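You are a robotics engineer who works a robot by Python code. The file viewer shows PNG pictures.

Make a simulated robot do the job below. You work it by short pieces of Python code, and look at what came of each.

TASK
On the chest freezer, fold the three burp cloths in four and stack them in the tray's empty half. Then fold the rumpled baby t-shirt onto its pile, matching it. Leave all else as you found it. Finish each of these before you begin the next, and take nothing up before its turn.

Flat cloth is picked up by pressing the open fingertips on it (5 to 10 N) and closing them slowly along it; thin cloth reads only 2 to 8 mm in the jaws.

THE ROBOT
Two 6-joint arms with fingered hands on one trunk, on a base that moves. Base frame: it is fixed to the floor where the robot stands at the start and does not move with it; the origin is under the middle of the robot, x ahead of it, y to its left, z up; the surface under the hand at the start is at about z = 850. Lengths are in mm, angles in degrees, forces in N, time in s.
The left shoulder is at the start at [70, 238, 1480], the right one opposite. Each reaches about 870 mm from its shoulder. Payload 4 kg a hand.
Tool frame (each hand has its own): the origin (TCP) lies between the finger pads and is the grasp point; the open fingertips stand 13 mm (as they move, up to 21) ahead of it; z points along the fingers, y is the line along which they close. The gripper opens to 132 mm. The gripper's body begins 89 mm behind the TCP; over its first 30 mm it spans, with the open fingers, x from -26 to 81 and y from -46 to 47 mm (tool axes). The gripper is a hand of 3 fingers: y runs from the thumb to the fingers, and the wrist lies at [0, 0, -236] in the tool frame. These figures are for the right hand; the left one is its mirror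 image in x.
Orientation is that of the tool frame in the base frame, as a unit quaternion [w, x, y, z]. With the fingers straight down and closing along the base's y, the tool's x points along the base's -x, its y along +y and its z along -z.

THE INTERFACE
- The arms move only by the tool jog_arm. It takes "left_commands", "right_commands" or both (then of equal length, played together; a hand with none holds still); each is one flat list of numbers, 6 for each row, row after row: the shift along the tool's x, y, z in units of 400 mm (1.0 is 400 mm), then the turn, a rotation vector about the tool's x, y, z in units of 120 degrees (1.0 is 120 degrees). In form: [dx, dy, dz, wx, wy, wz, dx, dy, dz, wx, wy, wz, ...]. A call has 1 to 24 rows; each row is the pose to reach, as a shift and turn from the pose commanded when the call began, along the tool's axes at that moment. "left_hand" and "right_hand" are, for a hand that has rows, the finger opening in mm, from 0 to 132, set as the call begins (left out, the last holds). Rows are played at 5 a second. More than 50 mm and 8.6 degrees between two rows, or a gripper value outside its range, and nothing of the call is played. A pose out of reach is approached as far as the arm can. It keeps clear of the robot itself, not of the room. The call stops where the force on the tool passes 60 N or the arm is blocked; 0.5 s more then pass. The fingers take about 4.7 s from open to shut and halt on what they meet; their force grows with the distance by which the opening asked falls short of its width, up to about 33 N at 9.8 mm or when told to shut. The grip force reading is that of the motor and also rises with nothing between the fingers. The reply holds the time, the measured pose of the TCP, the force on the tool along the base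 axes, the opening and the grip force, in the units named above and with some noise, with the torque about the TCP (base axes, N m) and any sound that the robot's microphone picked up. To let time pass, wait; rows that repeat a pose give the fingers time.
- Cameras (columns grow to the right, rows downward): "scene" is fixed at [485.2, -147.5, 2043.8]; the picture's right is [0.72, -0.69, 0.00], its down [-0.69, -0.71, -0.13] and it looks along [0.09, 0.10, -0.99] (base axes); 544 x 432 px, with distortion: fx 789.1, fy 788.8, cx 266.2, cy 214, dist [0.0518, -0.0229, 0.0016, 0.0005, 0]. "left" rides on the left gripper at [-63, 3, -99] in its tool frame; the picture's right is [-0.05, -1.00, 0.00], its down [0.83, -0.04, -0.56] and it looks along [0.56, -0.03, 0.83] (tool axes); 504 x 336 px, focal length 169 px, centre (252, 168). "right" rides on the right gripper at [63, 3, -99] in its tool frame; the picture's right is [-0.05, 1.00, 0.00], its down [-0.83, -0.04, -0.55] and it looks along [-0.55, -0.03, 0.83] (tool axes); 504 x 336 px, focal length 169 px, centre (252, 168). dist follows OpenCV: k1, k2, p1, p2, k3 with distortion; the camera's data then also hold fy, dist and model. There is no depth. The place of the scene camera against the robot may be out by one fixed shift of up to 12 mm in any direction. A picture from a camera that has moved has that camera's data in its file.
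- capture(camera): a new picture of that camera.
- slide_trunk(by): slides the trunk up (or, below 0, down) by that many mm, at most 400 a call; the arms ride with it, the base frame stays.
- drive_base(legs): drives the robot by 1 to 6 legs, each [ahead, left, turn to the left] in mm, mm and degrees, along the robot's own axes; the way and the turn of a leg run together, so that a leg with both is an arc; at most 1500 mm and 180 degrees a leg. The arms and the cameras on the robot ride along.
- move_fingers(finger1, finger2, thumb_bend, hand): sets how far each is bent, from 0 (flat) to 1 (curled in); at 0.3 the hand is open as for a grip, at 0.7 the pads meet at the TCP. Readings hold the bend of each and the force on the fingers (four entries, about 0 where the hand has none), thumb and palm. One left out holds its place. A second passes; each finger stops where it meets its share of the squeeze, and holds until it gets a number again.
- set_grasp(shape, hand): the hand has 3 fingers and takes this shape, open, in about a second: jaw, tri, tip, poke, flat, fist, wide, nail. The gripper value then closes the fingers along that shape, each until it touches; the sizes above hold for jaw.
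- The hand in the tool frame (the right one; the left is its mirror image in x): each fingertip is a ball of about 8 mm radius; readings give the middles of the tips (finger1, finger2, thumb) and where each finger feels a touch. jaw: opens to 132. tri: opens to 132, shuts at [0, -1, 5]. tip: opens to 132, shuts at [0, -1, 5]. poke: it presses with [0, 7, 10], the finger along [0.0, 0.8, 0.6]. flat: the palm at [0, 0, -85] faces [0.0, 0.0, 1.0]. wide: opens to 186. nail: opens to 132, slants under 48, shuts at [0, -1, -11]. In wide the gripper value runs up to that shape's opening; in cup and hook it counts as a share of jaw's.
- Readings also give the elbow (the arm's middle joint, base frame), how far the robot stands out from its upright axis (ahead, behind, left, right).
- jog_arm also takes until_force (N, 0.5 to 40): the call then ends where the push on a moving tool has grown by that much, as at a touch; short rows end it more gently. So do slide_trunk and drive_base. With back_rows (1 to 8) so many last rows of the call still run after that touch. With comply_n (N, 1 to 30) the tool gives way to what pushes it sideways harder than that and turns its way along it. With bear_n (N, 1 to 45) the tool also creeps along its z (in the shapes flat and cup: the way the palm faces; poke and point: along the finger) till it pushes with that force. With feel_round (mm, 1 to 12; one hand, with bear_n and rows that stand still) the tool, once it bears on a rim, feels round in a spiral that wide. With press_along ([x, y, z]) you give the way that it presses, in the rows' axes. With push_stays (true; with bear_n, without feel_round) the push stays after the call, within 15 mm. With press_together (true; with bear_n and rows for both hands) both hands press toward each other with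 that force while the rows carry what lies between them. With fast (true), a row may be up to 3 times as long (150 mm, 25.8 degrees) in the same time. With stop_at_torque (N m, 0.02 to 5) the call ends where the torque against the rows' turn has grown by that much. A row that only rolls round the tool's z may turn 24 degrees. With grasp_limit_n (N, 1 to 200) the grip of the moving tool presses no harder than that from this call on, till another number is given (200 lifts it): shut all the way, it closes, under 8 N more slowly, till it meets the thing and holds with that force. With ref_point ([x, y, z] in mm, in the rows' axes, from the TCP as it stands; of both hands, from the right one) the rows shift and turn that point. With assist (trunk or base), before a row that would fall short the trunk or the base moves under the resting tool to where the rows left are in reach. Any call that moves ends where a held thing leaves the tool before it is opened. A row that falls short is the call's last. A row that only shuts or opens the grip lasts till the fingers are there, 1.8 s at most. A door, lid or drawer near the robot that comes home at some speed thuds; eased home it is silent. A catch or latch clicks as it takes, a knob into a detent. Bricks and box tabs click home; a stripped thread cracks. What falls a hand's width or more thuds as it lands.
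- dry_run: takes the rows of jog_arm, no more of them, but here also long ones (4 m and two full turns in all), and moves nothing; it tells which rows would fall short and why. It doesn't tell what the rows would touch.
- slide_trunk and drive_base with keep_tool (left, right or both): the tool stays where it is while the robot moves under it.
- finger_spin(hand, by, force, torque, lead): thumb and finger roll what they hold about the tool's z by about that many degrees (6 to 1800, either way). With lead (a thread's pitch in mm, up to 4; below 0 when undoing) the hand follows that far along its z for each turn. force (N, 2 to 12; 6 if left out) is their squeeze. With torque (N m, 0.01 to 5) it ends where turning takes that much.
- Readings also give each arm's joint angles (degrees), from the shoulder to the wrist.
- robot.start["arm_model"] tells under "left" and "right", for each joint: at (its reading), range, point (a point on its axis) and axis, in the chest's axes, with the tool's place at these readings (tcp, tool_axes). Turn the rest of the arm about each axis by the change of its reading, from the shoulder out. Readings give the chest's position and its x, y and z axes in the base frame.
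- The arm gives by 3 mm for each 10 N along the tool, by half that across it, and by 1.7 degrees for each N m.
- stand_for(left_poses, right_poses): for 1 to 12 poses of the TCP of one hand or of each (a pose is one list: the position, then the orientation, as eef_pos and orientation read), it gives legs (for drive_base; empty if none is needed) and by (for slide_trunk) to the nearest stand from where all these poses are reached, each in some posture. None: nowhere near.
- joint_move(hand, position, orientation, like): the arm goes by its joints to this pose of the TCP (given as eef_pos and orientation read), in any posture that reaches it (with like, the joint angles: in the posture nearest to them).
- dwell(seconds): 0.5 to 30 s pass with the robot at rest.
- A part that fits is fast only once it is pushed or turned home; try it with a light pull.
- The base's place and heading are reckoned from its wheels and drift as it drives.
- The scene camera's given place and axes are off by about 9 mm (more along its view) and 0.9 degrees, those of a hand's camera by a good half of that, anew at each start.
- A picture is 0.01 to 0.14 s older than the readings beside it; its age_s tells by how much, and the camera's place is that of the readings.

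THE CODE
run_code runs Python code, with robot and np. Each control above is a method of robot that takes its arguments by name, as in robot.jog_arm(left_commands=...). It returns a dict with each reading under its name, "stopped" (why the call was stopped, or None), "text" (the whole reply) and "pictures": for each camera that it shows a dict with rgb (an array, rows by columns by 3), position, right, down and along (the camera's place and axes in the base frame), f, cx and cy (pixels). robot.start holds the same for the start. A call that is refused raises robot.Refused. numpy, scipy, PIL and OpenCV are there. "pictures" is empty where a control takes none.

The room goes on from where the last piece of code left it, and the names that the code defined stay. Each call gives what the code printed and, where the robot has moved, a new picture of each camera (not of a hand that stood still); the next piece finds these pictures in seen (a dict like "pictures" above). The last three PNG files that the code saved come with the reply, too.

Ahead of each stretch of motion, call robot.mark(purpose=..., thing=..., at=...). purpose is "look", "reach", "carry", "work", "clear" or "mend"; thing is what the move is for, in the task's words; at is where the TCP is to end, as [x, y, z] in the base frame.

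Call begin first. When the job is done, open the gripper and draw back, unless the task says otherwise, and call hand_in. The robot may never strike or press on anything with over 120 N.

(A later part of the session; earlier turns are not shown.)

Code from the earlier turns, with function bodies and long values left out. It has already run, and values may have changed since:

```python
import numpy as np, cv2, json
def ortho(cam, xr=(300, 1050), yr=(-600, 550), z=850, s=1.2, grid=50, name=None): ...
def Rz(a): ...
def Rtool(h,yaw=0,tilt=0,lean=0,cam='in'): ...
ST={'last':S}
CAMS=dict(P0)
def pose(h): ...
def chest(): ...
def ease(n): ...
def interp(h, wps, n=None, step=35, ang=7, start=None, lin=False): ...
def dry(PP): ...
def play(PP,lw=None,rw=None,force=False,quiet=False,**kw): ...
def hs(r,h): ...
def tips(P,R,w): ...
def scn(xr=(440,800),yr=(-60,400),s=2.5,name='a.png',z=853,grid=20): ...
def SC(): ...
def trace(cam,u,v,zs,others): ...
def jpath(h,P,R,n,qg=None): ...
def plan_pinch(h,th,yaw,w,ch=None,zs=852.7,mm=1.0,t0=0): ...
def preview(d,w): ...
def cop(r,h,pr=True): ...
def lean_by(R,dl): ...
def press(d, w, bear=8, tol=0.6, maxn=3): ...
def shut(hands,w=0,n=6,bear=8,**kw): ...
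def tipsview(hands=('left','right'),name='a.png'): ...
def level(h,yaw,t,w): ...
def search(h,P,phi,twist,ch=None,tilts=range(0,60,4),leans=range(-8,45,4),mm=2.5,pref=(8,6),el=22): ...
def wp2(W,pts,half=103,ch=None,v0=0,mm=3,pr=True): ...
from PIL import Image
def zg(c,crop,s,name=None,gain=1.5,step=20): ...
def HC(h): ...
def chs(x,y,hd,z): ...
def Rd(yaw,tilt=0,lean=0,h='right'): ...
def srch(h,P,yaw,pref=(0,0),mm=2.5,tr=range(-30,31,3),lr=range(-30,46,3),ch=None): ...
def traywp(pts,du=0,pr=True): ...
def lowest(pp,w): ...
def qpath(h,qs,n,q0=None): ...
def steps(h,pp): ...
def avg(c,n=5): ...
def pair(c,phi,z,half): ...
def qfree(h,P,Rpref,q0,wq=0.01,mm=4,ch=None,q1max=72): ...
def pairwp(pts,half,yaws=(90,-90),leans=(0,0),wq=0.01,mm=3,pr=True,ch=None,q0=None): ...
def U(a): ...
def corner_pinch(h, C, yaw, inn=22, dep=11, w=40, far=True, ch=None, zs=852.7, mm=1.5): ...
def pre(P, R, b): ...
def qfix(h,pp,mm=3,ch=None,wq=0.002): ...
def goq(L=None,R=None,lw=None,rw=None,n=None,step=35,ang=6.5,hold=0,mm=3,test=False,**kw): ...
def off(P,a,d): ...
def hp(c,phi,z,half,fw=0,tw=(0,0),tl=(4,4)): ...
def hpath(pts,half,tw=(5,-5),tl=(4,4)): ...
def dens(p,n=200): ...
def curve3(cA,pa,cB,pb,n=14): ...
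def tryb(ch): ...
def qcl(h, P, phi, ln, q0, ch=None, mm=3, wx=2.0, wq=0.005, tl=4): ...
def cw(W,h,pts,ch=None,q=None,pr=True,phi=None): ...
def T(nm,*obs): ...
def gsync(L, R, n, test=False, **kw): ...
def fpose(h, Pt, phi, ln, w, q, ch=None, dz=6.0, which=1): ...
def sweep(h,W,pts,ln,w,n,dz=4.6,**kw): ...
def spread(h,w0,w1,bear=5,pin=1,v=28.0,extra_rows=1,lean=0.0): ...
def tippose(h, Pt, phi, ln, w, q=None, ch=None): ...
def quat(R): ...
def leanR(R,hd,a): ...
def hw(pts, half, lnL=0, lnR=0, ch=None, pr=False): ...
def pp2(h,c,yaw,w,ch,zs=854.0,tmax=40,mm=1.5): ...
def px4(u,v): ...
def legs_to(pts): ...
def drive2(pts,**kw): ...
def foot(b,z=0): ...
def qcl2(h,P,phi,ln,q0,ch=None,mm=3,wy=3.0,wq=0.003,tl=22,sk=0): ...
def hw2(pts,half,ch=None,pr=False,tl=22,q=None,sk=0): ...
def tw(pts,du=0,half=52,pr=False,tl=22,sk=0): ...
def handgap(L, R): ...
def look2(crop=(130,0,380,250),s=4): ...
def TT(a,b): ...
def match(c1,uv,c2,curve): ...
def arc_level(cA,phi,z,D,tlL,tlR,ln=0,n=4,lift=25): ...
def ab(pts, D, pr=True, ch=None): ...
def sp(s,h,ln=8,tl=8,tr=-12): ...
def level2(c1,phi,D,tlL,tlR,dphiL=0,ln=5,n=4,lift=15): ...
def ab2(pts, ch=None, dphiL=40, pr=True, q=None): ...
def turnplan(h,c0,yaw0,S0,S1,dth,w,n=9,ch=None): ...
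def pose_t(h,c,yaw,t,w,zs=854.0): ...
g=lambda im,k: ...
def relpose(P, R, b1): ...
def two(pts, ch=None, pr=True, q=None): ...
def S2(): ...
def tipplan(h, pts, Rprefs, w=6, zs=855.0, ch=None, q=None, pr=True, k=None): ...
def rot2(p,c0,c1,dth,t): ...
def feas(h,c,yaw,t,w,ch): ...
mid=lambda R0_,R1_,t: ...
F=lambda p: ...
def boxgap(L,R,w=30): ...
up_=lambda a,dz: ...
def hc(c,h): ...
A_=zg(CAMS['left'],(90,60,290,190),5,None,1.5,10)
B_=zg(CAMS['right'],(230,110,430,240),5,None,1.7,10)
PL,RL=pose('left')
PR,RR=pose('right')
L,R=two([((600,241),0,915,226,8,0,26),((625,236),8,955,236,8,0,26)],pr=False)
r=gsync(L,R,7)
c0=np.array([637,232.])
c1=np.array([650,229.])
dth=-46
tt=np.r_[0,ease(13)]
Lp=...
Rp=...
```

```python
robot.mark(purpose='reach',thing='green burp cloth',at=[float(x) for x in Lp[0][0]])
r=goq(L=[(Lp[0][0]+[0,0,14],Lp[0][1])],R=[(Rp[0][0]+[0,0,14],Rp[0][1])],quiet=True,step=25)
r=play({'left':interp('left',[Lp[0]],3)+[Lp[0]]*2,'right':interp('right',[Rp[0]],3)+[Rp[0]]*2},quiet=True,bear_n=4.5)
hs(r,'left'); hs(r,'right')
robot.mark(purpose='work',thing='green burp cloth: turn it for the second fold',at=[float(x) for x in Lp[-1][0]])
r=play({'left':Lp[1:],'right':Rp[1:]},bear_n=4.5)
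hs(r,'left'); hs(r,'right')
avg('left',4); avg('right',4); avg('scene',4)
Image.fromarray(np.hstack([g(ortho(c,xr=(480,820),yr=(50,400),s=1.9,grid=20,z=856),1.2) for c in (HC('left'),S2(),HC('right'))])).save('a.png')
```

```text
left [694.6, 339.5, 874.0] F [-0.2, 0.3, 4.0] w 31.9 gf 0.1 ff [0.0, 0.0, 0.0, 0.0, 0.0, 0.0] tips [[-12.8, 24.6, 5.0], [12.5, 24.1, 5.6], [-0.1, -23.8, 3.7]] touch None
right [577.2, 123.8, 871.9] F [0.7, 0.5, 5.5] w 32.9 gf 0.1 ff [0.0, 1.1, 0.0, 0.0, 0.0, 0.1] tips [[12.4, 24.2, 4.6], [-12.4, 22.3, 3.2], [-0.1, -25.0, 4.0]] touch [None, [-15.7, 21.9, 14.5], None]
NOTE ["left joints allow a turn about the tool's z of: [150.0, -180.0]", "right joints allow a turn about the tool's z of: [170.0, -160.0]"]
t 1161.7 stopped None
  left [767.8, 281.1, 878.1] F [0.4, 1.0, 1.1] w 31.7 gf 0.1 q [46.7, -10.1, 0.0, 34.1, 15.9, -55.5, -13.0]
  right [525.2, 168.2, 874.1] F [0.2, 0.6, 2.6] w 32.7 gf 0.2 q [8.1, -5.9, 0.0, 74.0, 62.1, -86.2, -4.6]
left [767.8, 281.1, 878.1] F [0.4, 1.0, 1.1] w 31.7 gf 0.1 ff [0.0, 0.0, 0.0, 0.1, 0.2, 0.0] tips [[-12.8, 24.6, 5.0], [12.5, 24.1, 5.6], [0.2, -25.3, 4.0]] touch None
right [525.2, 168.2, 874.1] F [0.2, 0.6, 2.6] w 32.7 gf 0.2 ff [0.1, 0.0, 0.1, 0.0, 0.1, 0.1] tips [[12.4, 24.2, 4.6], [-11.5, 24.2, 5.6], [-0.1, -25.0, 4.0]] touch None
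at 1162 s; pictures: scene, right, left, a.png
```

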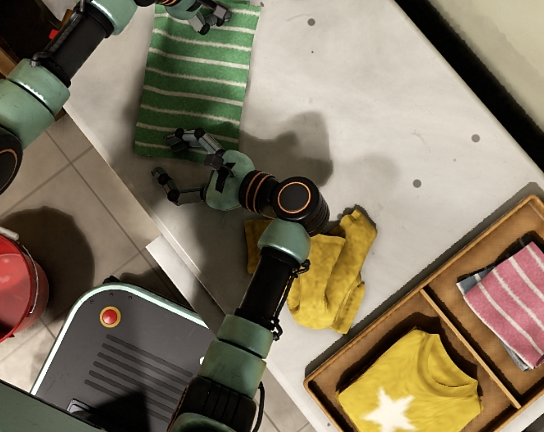

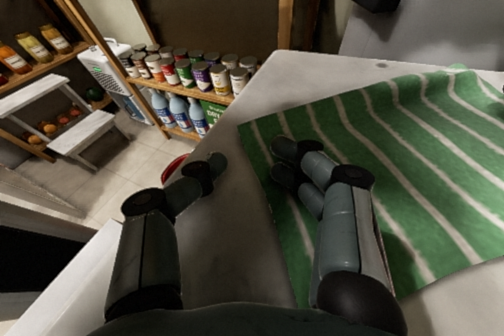

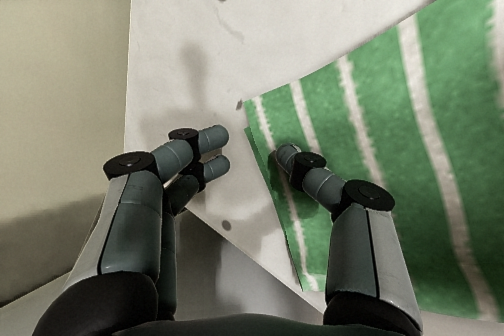

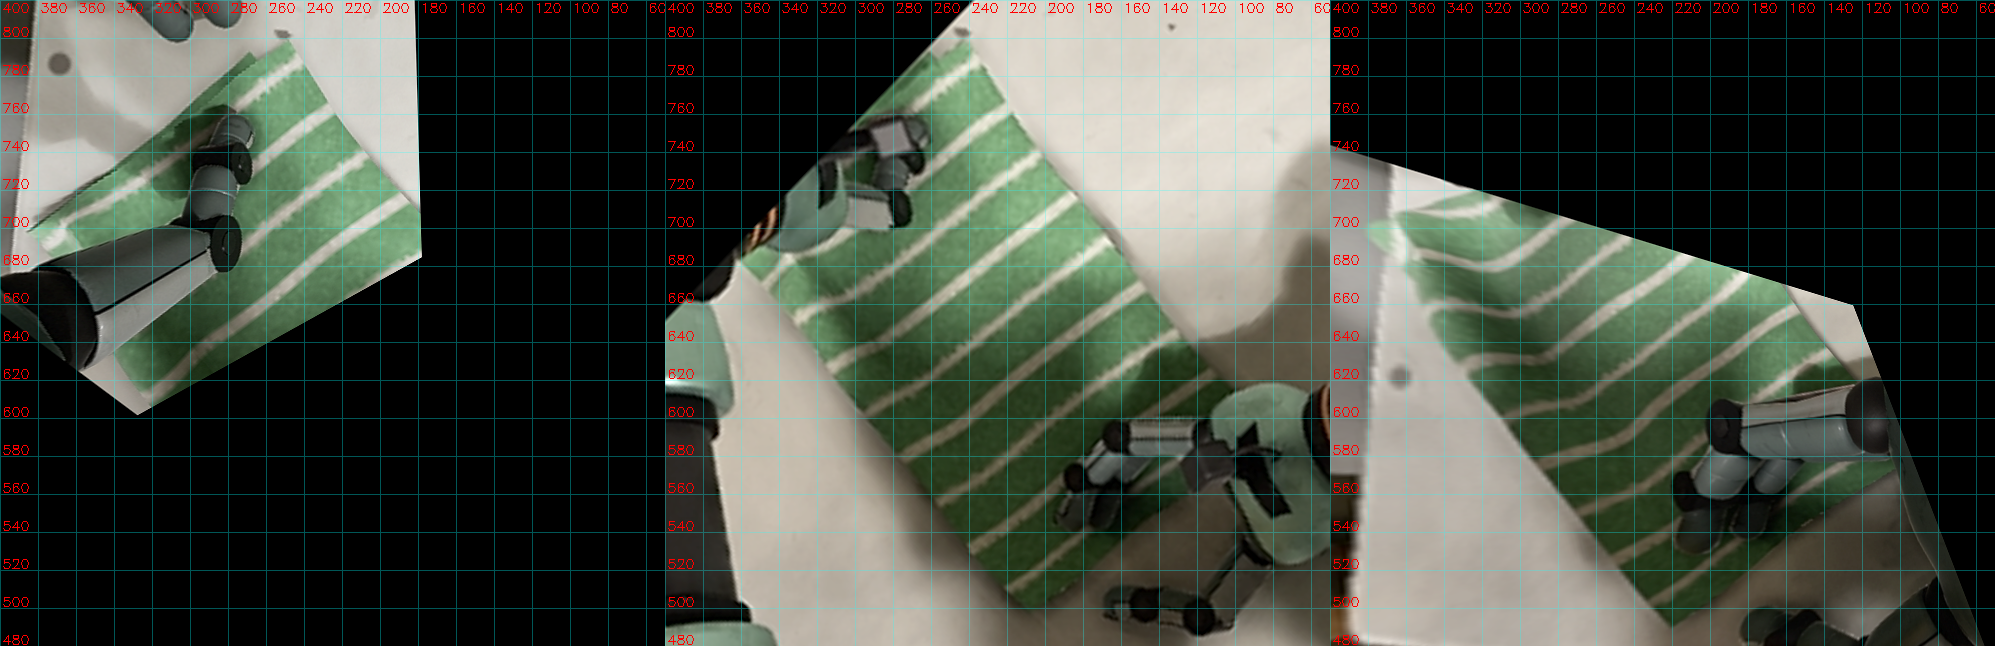

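```python
A=pose_t('left',(619,273),37,24,64,zs=855); B=pose_t('right',(671,198),37,24,64,zs=855)
print(feas('left',(619,273),37,24,64,chest()),feas('right',(671,198),37,24,64,chest()))
PL,RL=pose('left'); PR,RR=pose('right')
L=[(PL+[-3,2,18],RL),(np.array([695,296,917.]),mid(RL,A[1],.5)),(A[0]+[-2,3,32],A[1])]
R=[(PR+[3,-2,18],RR),(np.array([600,165,917.]),mid(RR,B[1],.5)),(B[0]+[2,-3,32],B[1])]
pp=gsync(L,R,14,test=True); print([round(handgap(a,b)) for a,b in zip(pp['left'],pp['right'])])
robot.mark(purpose='reach',thing='green burp cloth: its middle stripe',at=[645.,235.,870.])
r=play({h:pp[h][:3] for h in pp},quiet=True)
r=play({h:pp[h][3:] for h in pp},lw=64,rw=64)
avg('left',6); avg('right',6); avg('scene',4)
Image.fromarray(np.hstack([g(ortho(HC(h),xr=(480,820),yr=(70,400),s=2.8,grid=20,z=857),1.4) for h in('left','right')])).save('a.png')
```

```text
(3.0, 73) (2.0, 36)
dist [267, 264, 256, 240, 217, 191, 169, 151, 135, 120, 109, 103, 101, 102] (np.float64(18.0), np.float64(3.5)) (np.float64(18.5), np.float64(5.3)) low 871 861
[143, 141, 136, 124, 104, 84, 64, 52, 43, 43, 38, 34, 30, 28]
NOTE ["left joints allow a turn about the tool's z of: [190.0, -150.0]", "right joints allow a turn about the tool's z of: [170.0, -160.0]"]
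t 1165.5 stopped None
  left [615.0, 277.3, 902.8] F [0.4, 0.1, 0.0] w 63.1 gf 0.1 q [23.1, -7.9, 0.0, 81.5, 14.6, -94.0, 19.5]
  right [673.9, 194.7, 903.0] F [0.2, 0.4, -0.9] w 63.3 gf 0.0 q [44.0, -13.9, 0.0, 45.6, 15.1, -91.4, -6.3]
at 1165 s; pictures: scene, right, left, a.png
```

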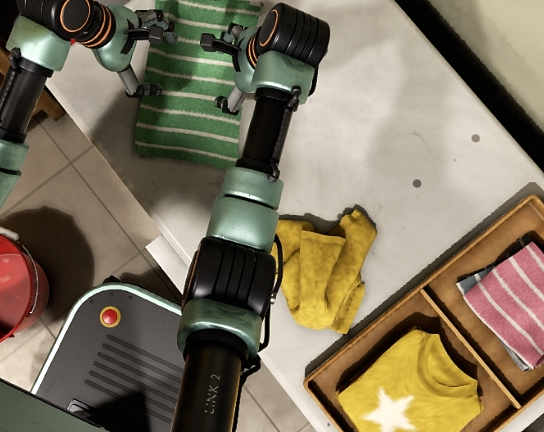

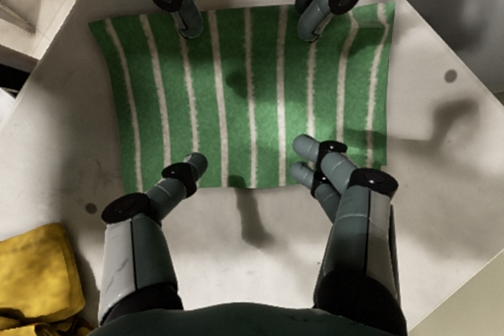

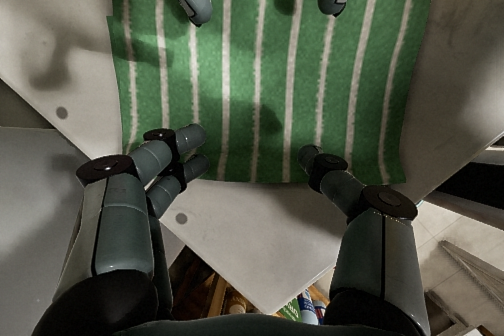

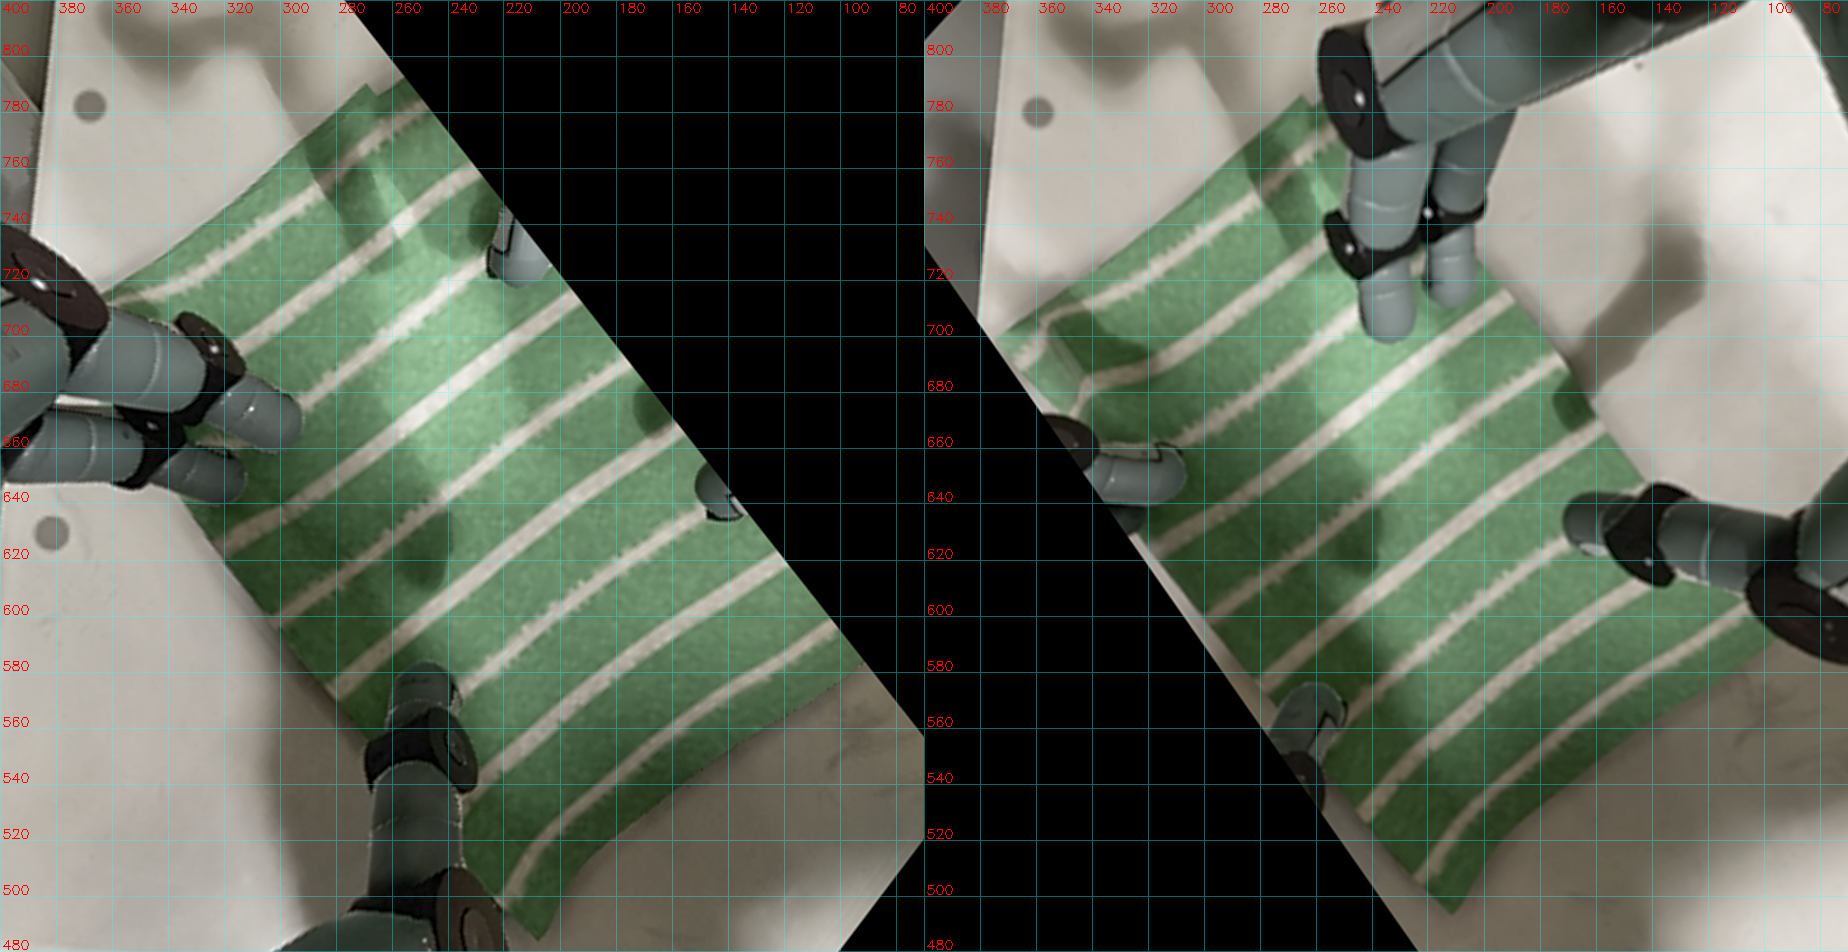

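```python
A=pose_t('left',(613.5,278),36.5,24,64,zs=855); B=pose_t('right',(668,203),36.5,24,64,zs=855); print(handgap(A,B),feas('right',(668,203),36.5,24,64,chest()))
r=goq(L=[(A[0]+[0,0,12],A[1])],R=[(B[0]+[0,0,12],B[1])],n=3,quiet=True)
ys=press({'left':A,'right':B},64,bear=9)
look2((130,40,380,240),4)
```

```text
20.44761228286714 (1.2, 37)
right dev max 2 end 2 (np.float64(9.0), np.float64(0.7))
   left cop 0.6 Fz -8.2 z 867.2 lean 3.4 w 63.5 ff [0.0, 3.0, 0.0, 0.0, 1.7, 0.0]
   right cop 23.6 Fz -11.4 z 868.3 lean 3.4 w 63.1 ff [0.0, 0.1, 0.0, 0.0, 2.2, 0.0]
at 1168 s; pictures: scene, right, left, a.png
```

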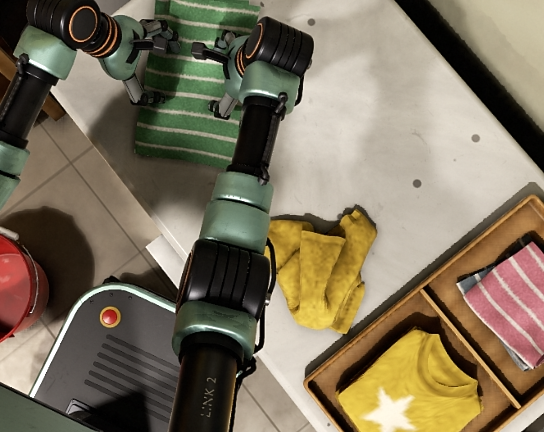

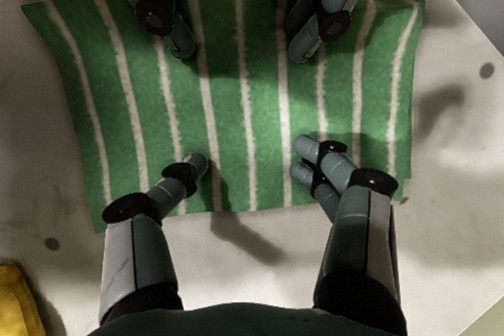

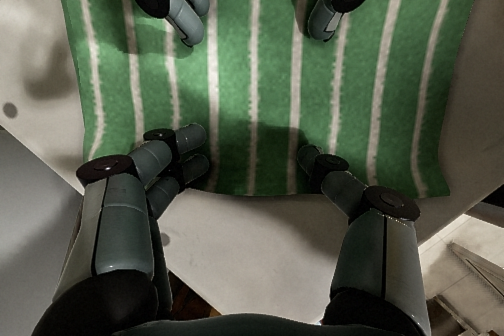

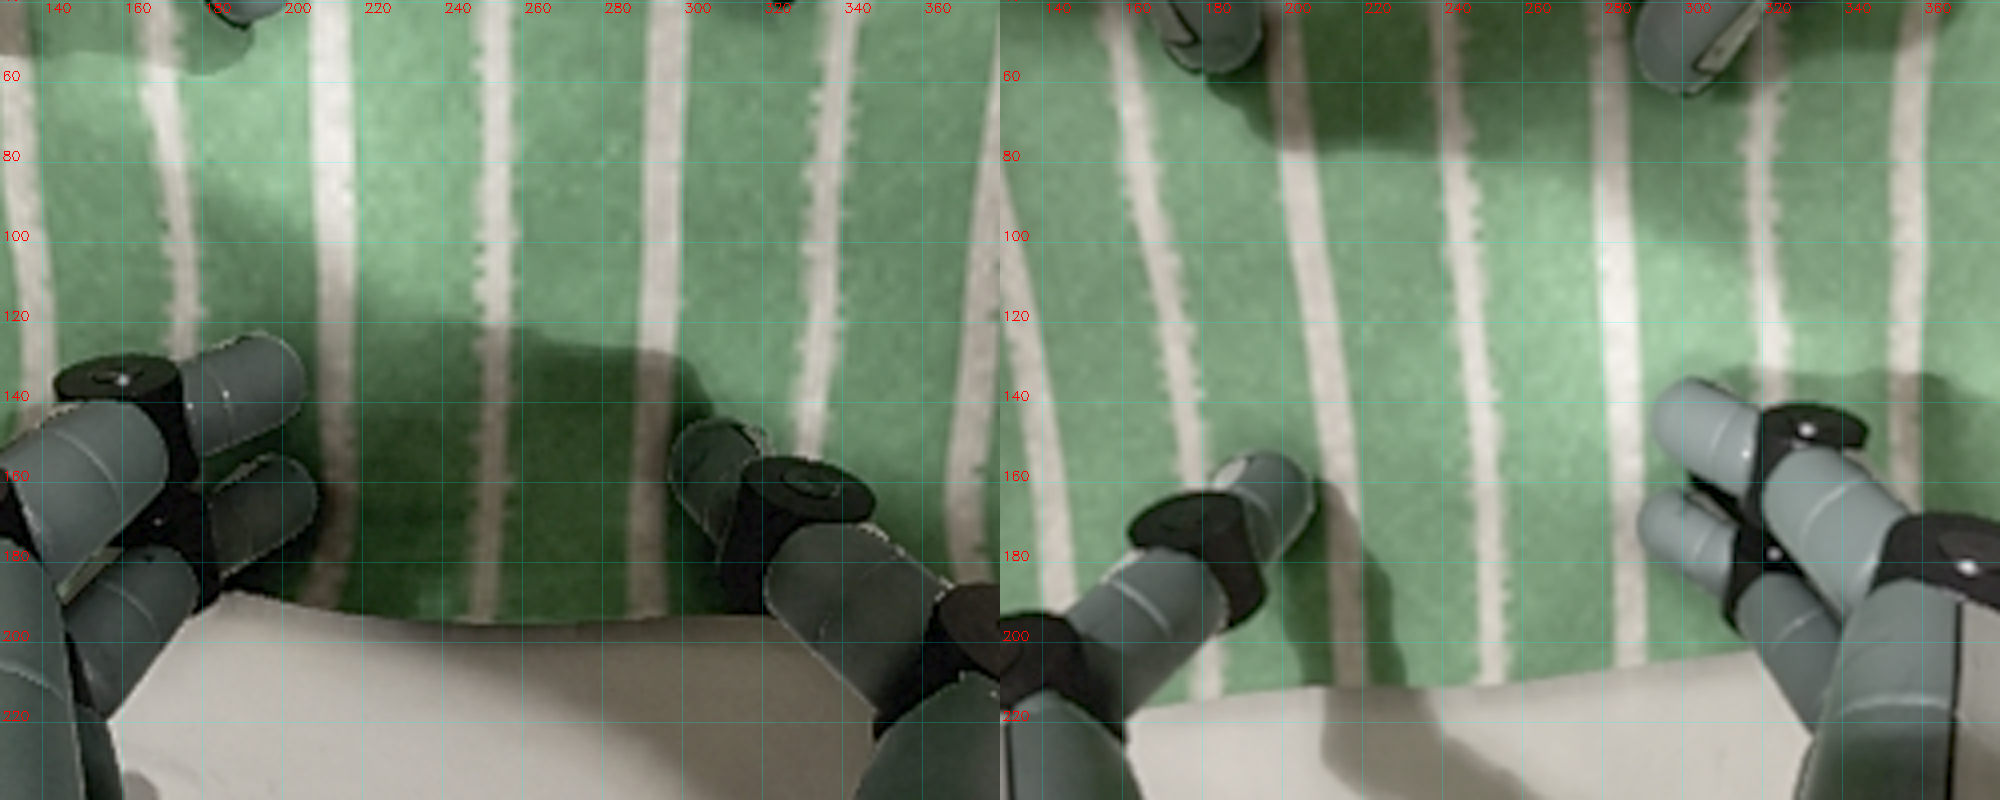

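```python
robot.mark(purpose='work',thing='green burp cloth: pinch up its middle line',at=[641.,240.,868.])
P,R=pose('left'); P2,R2=pose('right')
r=play({'left':[(P,R)]*8,'right':[(P2,lean_by(R2,0.4))]*8},lw=20,rw=20,quiet=True,force=True,bear_n=9,grasp_limit_n=15)
cop(r,'left');cop(r,'right'); look2((130,40,380,240),4)
```

```text
left cop 10.2 Fz -8.5 z 866.2 lean 3.9 w 14.1 ff [0.0, 1.2, 0.0, 0.0, 0.0, 0.1]
   right cop 18.1 Fz -8.8 z 866.8 lean 3.8 w 17.3 ff [0.1, 0.1, 0.1, 0.0, 0.0, 0.1]
at 1171 s; pictures: scene, right, left, a.png
```

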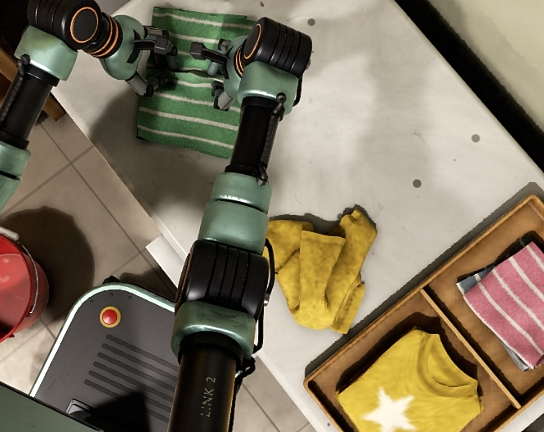

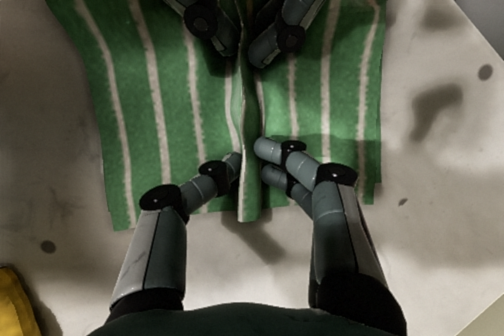

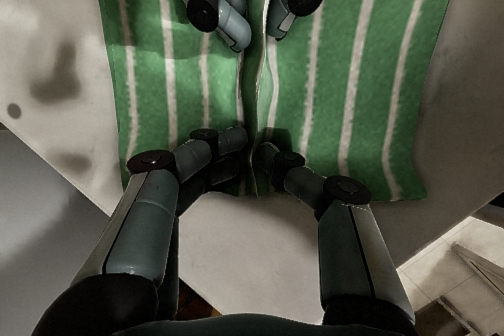

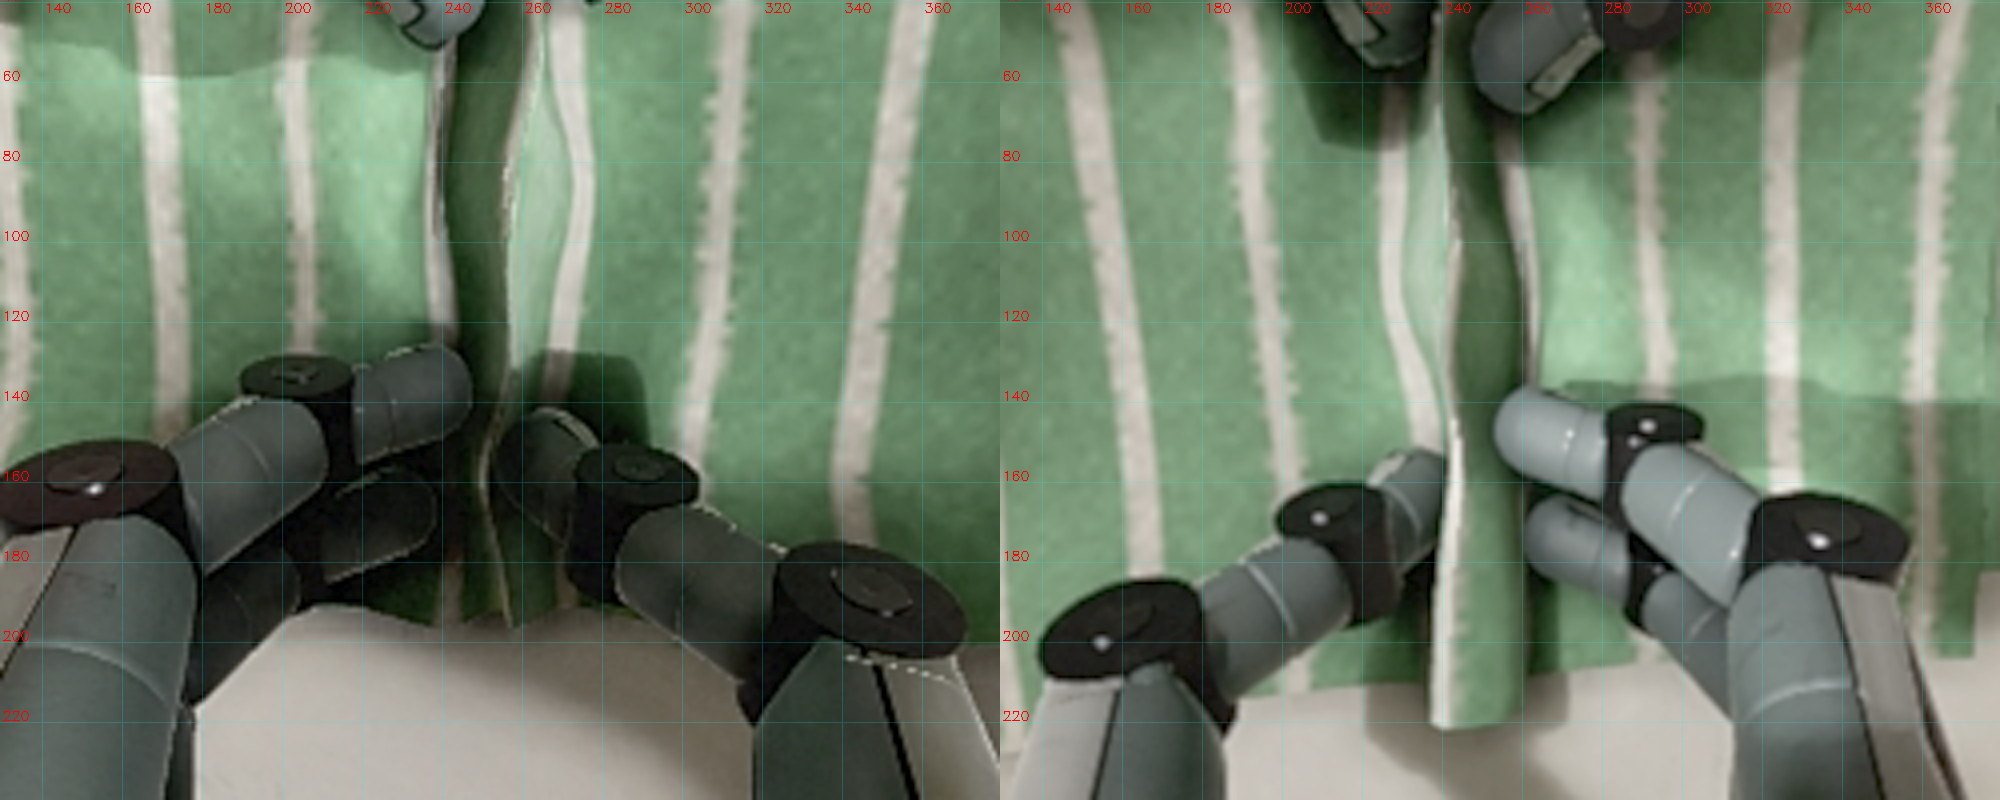

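```python
r=shut(['left','right'],0,5,bear=9,grasp_limit_n=15)
PL,RL=pose('left'); PR,RR=pose('right'); c=(PL+PR)/2; D=np.linalg.norm(PL-PR); print(c,D)
robot.mark(purpose='carry',thing='green burp cloth',at=[660.,232.,1005.])
L,R=two([((641,240),36.3,885,D-5,3,24,24),((646,238),35,945,D-5,4,24,24),((664,230),31,1005,D-4,6,25,25)])
print([round(handgap(a,b),1) for a,b in zip(L,R)])
r=gsync(L,R,14); hs(r,'left'); hs(r,'right')
look2((100,0,420,300),3)
avg('scene',4); Image.fromarray(zg(CAMS['scene'],(110,0,330,130),7,None,1.3,10)).save('b.png')
```

```text
[] 1172.3
left [617.3, 276.3, 866.6] F [1.6, 1.4, 10.4] w 8.7 gf 14.7 ff [0.1, 1.1, 0.0, 0.0, 0.0, 0.0] tips [[-12.2, 8.1, 3.9], [11.8, 13.1, 3.6], [0.0, -5.0, 1.0]] touch [None, [16.3, 10.9, 12.2], None]
right [668.2, 208.4, 867.1] F [1.0, 0.7, 9.9] w 11.0 gf 14.5 ff [0.0, 0.0, 0.0, 0.0, 0.1, 0.1] tips [[12.2, 9.1, 4.3], [-12.2, 12.3, 2.6], [0.3, -6.8, 0.6]] touch None
[642.75 242.35 866.85] 84.86147535837455
[617. 272. 885.] [24, -8, 0, 76, 15, -90, 18] [ 0.05 -0.41 -0.91] | [665. 208. 885.] [48, -14, 0, 35, 16, -85, -6] [ 0.01  0.43 -0.9 ]
[623. 271. 945.] [27, -9, 0, 82, 15, -99, 20] [ 0.05 -0.41 -0.91] | [669. 205. 945.] [47, -14, 0, 46, 18, -96, -1] [-0.01  0.47 -0.88]
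[ 643.  265. 1005.] [33, -11, 0, 83, 15, -105, 18] [ 0.09 -0.43 -0.9 ] | [ 685.  195. 1005.] [45, -14, 0, 61, 19, -103, 4] [ 0.05  0.47 -0.88]
[np.float64(9.0), np.float64(13.8), np.float64(16.4)]
dist [83, 80, 80, 80, 80, 80, 80, 80, 80, 80, 80, 81, 81, 81] (np.float64(12.7), np.float64(0.9)) (np.float64(12.7), np.float64(2.2)) low 856 856
NOTE ["left joints allow a turn about the tool's z of: [190.0, -150.0]", "right joints allow a turn about the tool's z of: [160.0, -170.0]"]
t 1175.6 stopped None
  left [643.6, 264.4, 999.3] F [0.2, 0.4, 0.3] w 1.5 gf 6.8 q [32.5, -10.4, 0.0, 84.0, 15.2, -105.4, 18.6]
  right [683.9, 193.9, 997.6] F [-0.1, 0.8, -1.0] w 7.4 gf 15.1 q [44.2, -13.7, 0.0, 61.7, 18.9, -104.0, 4.0]
left [643.6, 264.4, 999.3] F [0.2, 0.4, 0.3] w 1.5 gf 6.8 ff [0.1, 0.1, 0.0, 0.0, 0.0, 0.0] tips [[-12.2, 8.3, 4.8], [11.7, 11.9, 4.4], [-0.6, -5.5, 2.8]] touch None
right [683.9, 193.9, 997.6] F [-0.1, 0.8, -1.0] w 7.4 gf 15.1 ff [0.0, 0.1, 0.0, 0.0, 0.1, 0.0] tips [[12.2, 8.4, 3.9], [-12.1, 11.9, 2.6], [-0.5, -6.6, 1.9]] touch None
at 1177 s; pictures: scene, right, left, a.png, b.png
```

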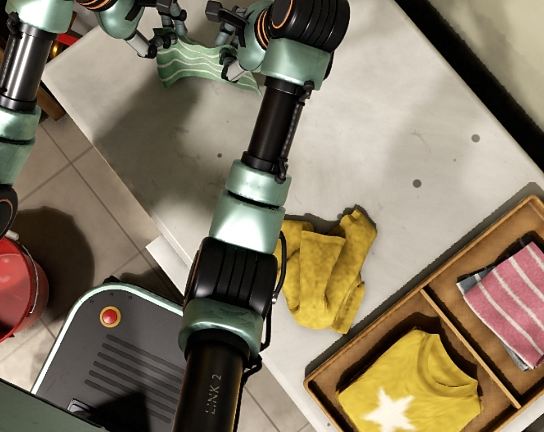

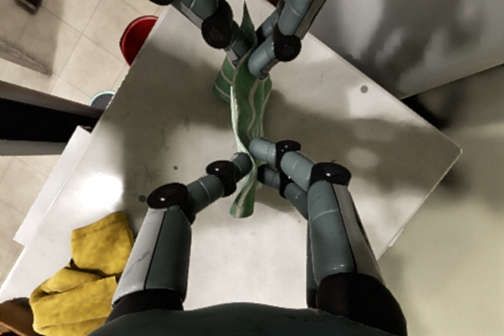

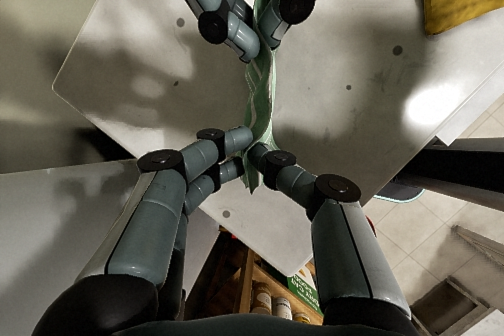

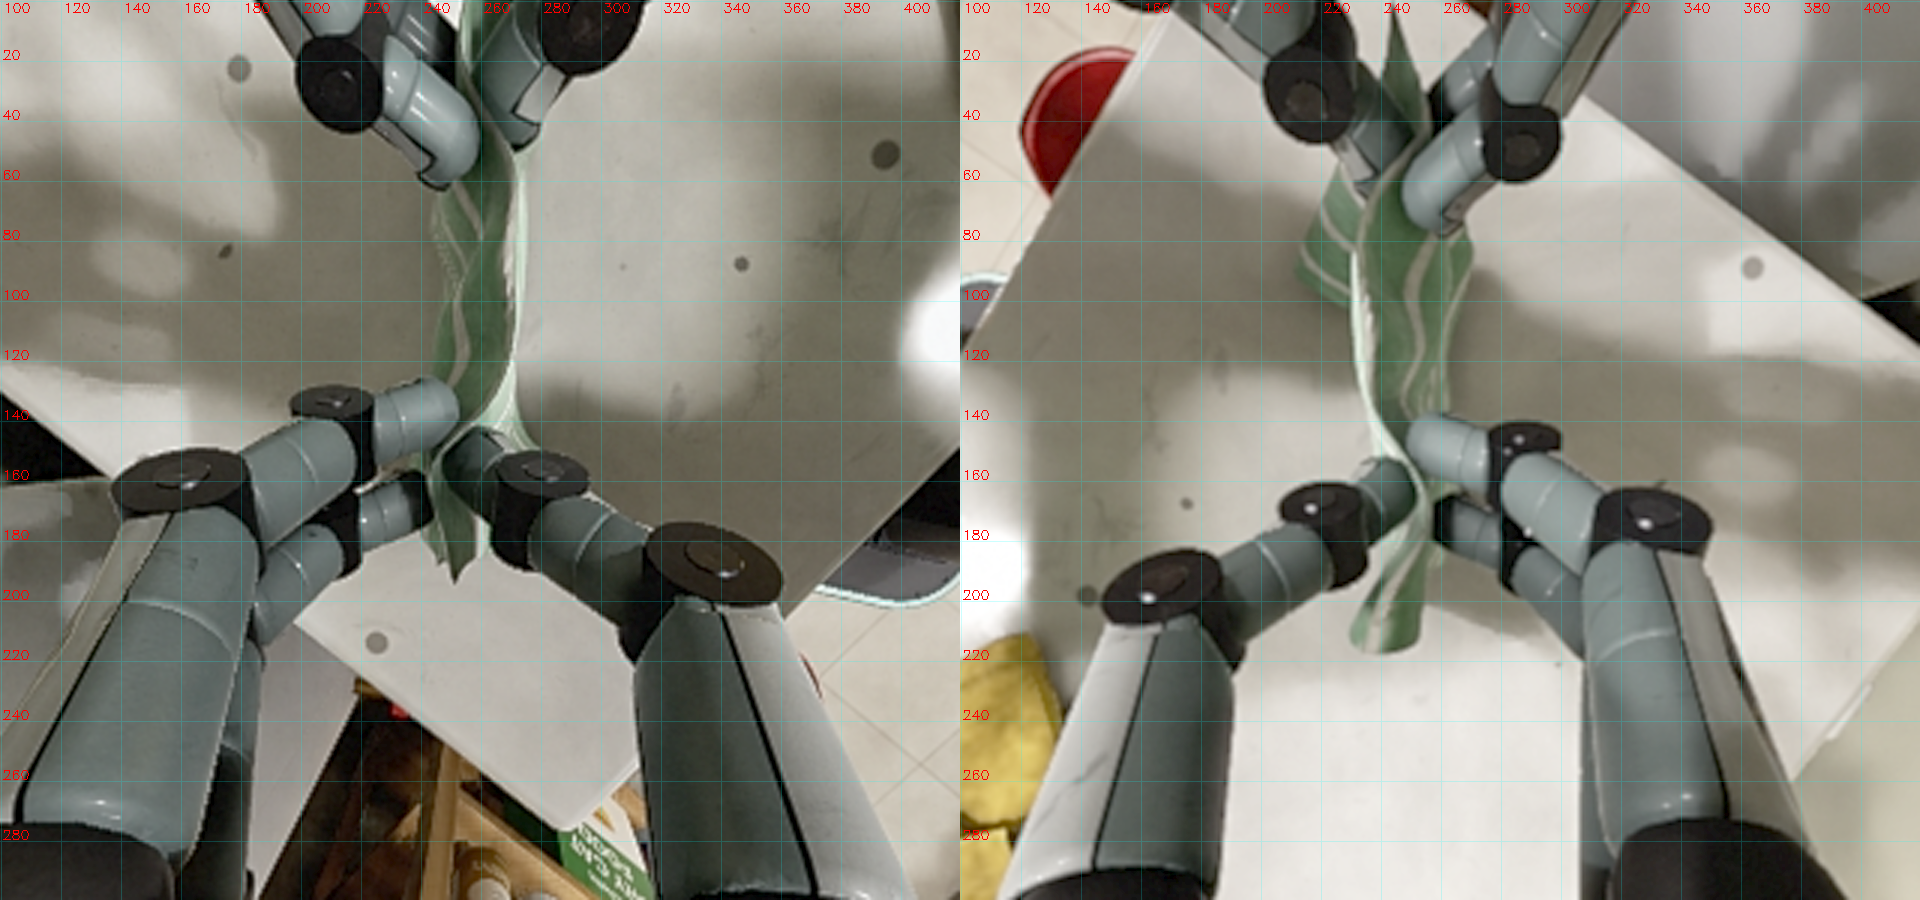

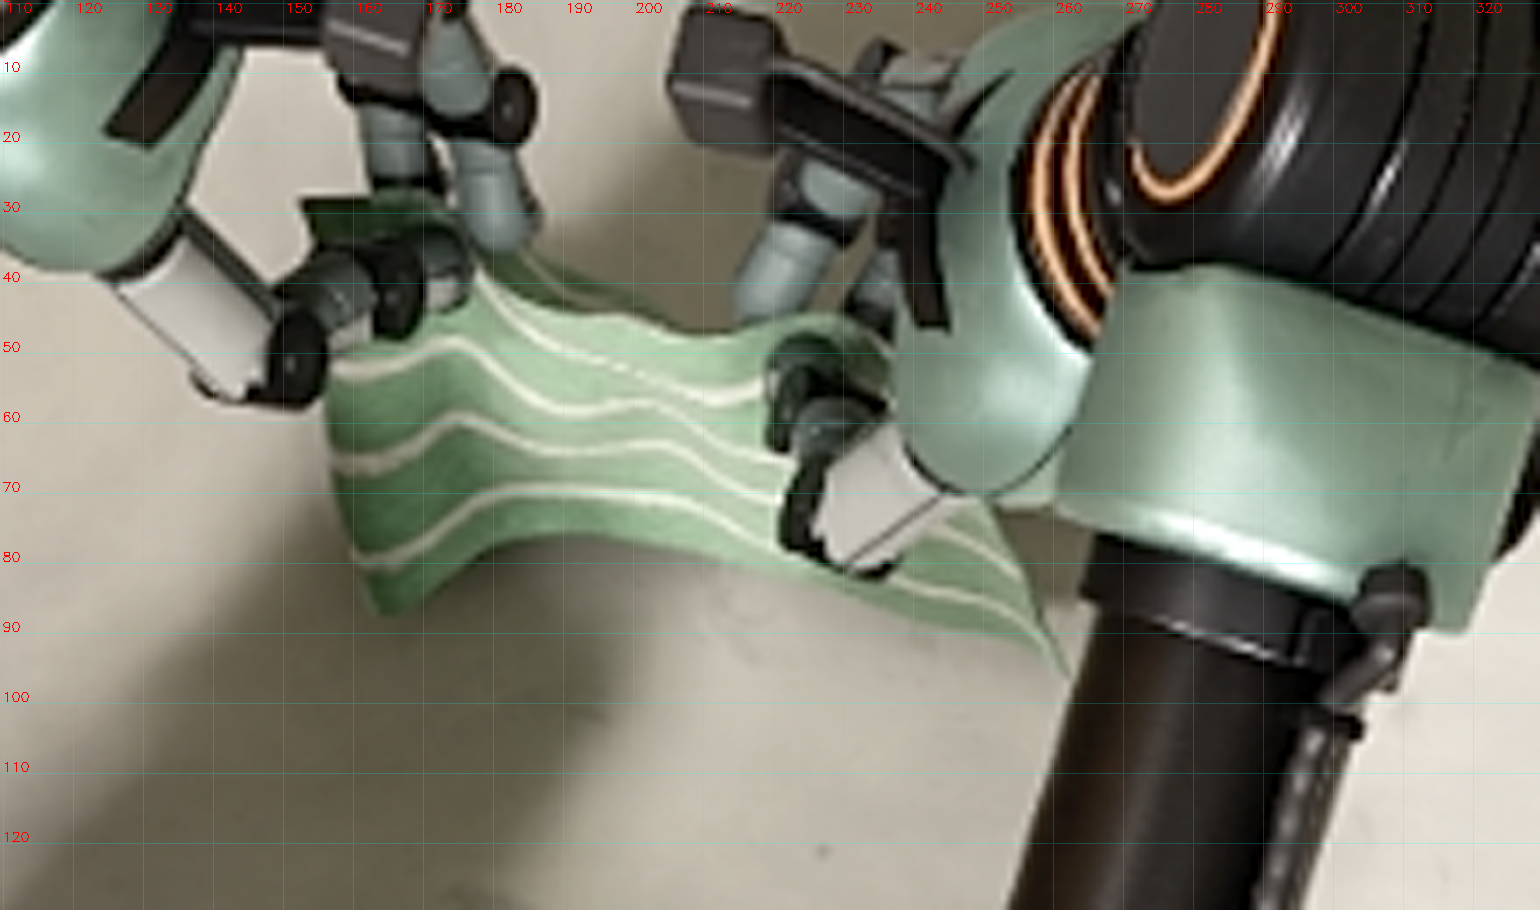

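```python
b=ST['last']['robot x, y, heading']; c=np.array([b[0],b[1],0])+Rz(b[2])@np.array([645,0,0])
L,R=hw2([(c,b[2],1050,9)],43.5,None,True,tl=24,sk=10); print(handgap(L[0],R[0]))
r=gsync(L,R,7); hs(r,'left'); hs(r,'right')
look2((100,0,420,300),3)
avg('scene',4); Image.fromarray(zg(CAMS['scene'],(110,0,330,130),7,None,1.3,10)).save('b.png')
```

```text
l [ 697.  257. 1050.] 0.0 [46, -12, 0, 70, 14, -104, 0] z [ 0.14 -0.41 -0.9 ] y [ 0.96 -0.17  0.23]
r [ 729.  176. 1050.] 0.0 [46, -12, 0, 70, 14, -104, 0] z [ 0.14  0.41 -0.9 ] y [0.96 0.17 0.23]
5.510728065017393
dist [82, 82, 83, 84, 85, 86, 87] (np.float64(13.2), np.float64(3.7)) (np.float64(12.7), np.float64(2.2)) low 988 985
NOTE ["left joints allow a turn about the tool's z of: [170.0, -170.0]", "right joints allow a turn about the tool's z of: [170.0, -170.0]"]
t 1179.1 stopped None
  left [697.3, 256.7, 1049.8] F [0.7, -1.0, 0.1] w 1.5 gf 6.8 q [44.9, -12.6, 0.0, 71.7, 13.6, -104.5, 0.5]
  right [729.1, 176.2, 1050.6] F [-0.3, 1.9, -1.0] w 7.4 gf 15.0 q [45.2, -12.9, 0.0, 71.2, 13.8, -104.4, 0.6]
left [697.3, 256.7, 1049.8] F [0.7, -1.0, 0.1] w 1.5 gf 6.8 ff [0.0, 0.0, 0.0, 0.0, 0.0, 0.0] tips [[-12.2, 8.3, 4.8], [11.9, 10.6, 4.5], [-0.6, -5.5, 2.8]] touch None
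right [729.1, 176.2, 1050.6] F [-0.3, 1.9, -1.0] w 7.4 gf 15.0 ff [0.1, 0.1, 0.0, 0.0, 0.0, 0.1] tips [[12.3, 9.3, 3.9], [-12.1, 11.9, 2.6], [-0.5, -6.6, 1.9]] touch None
at 1180 s; pictures: scene, right, left, a.png, b.png
```

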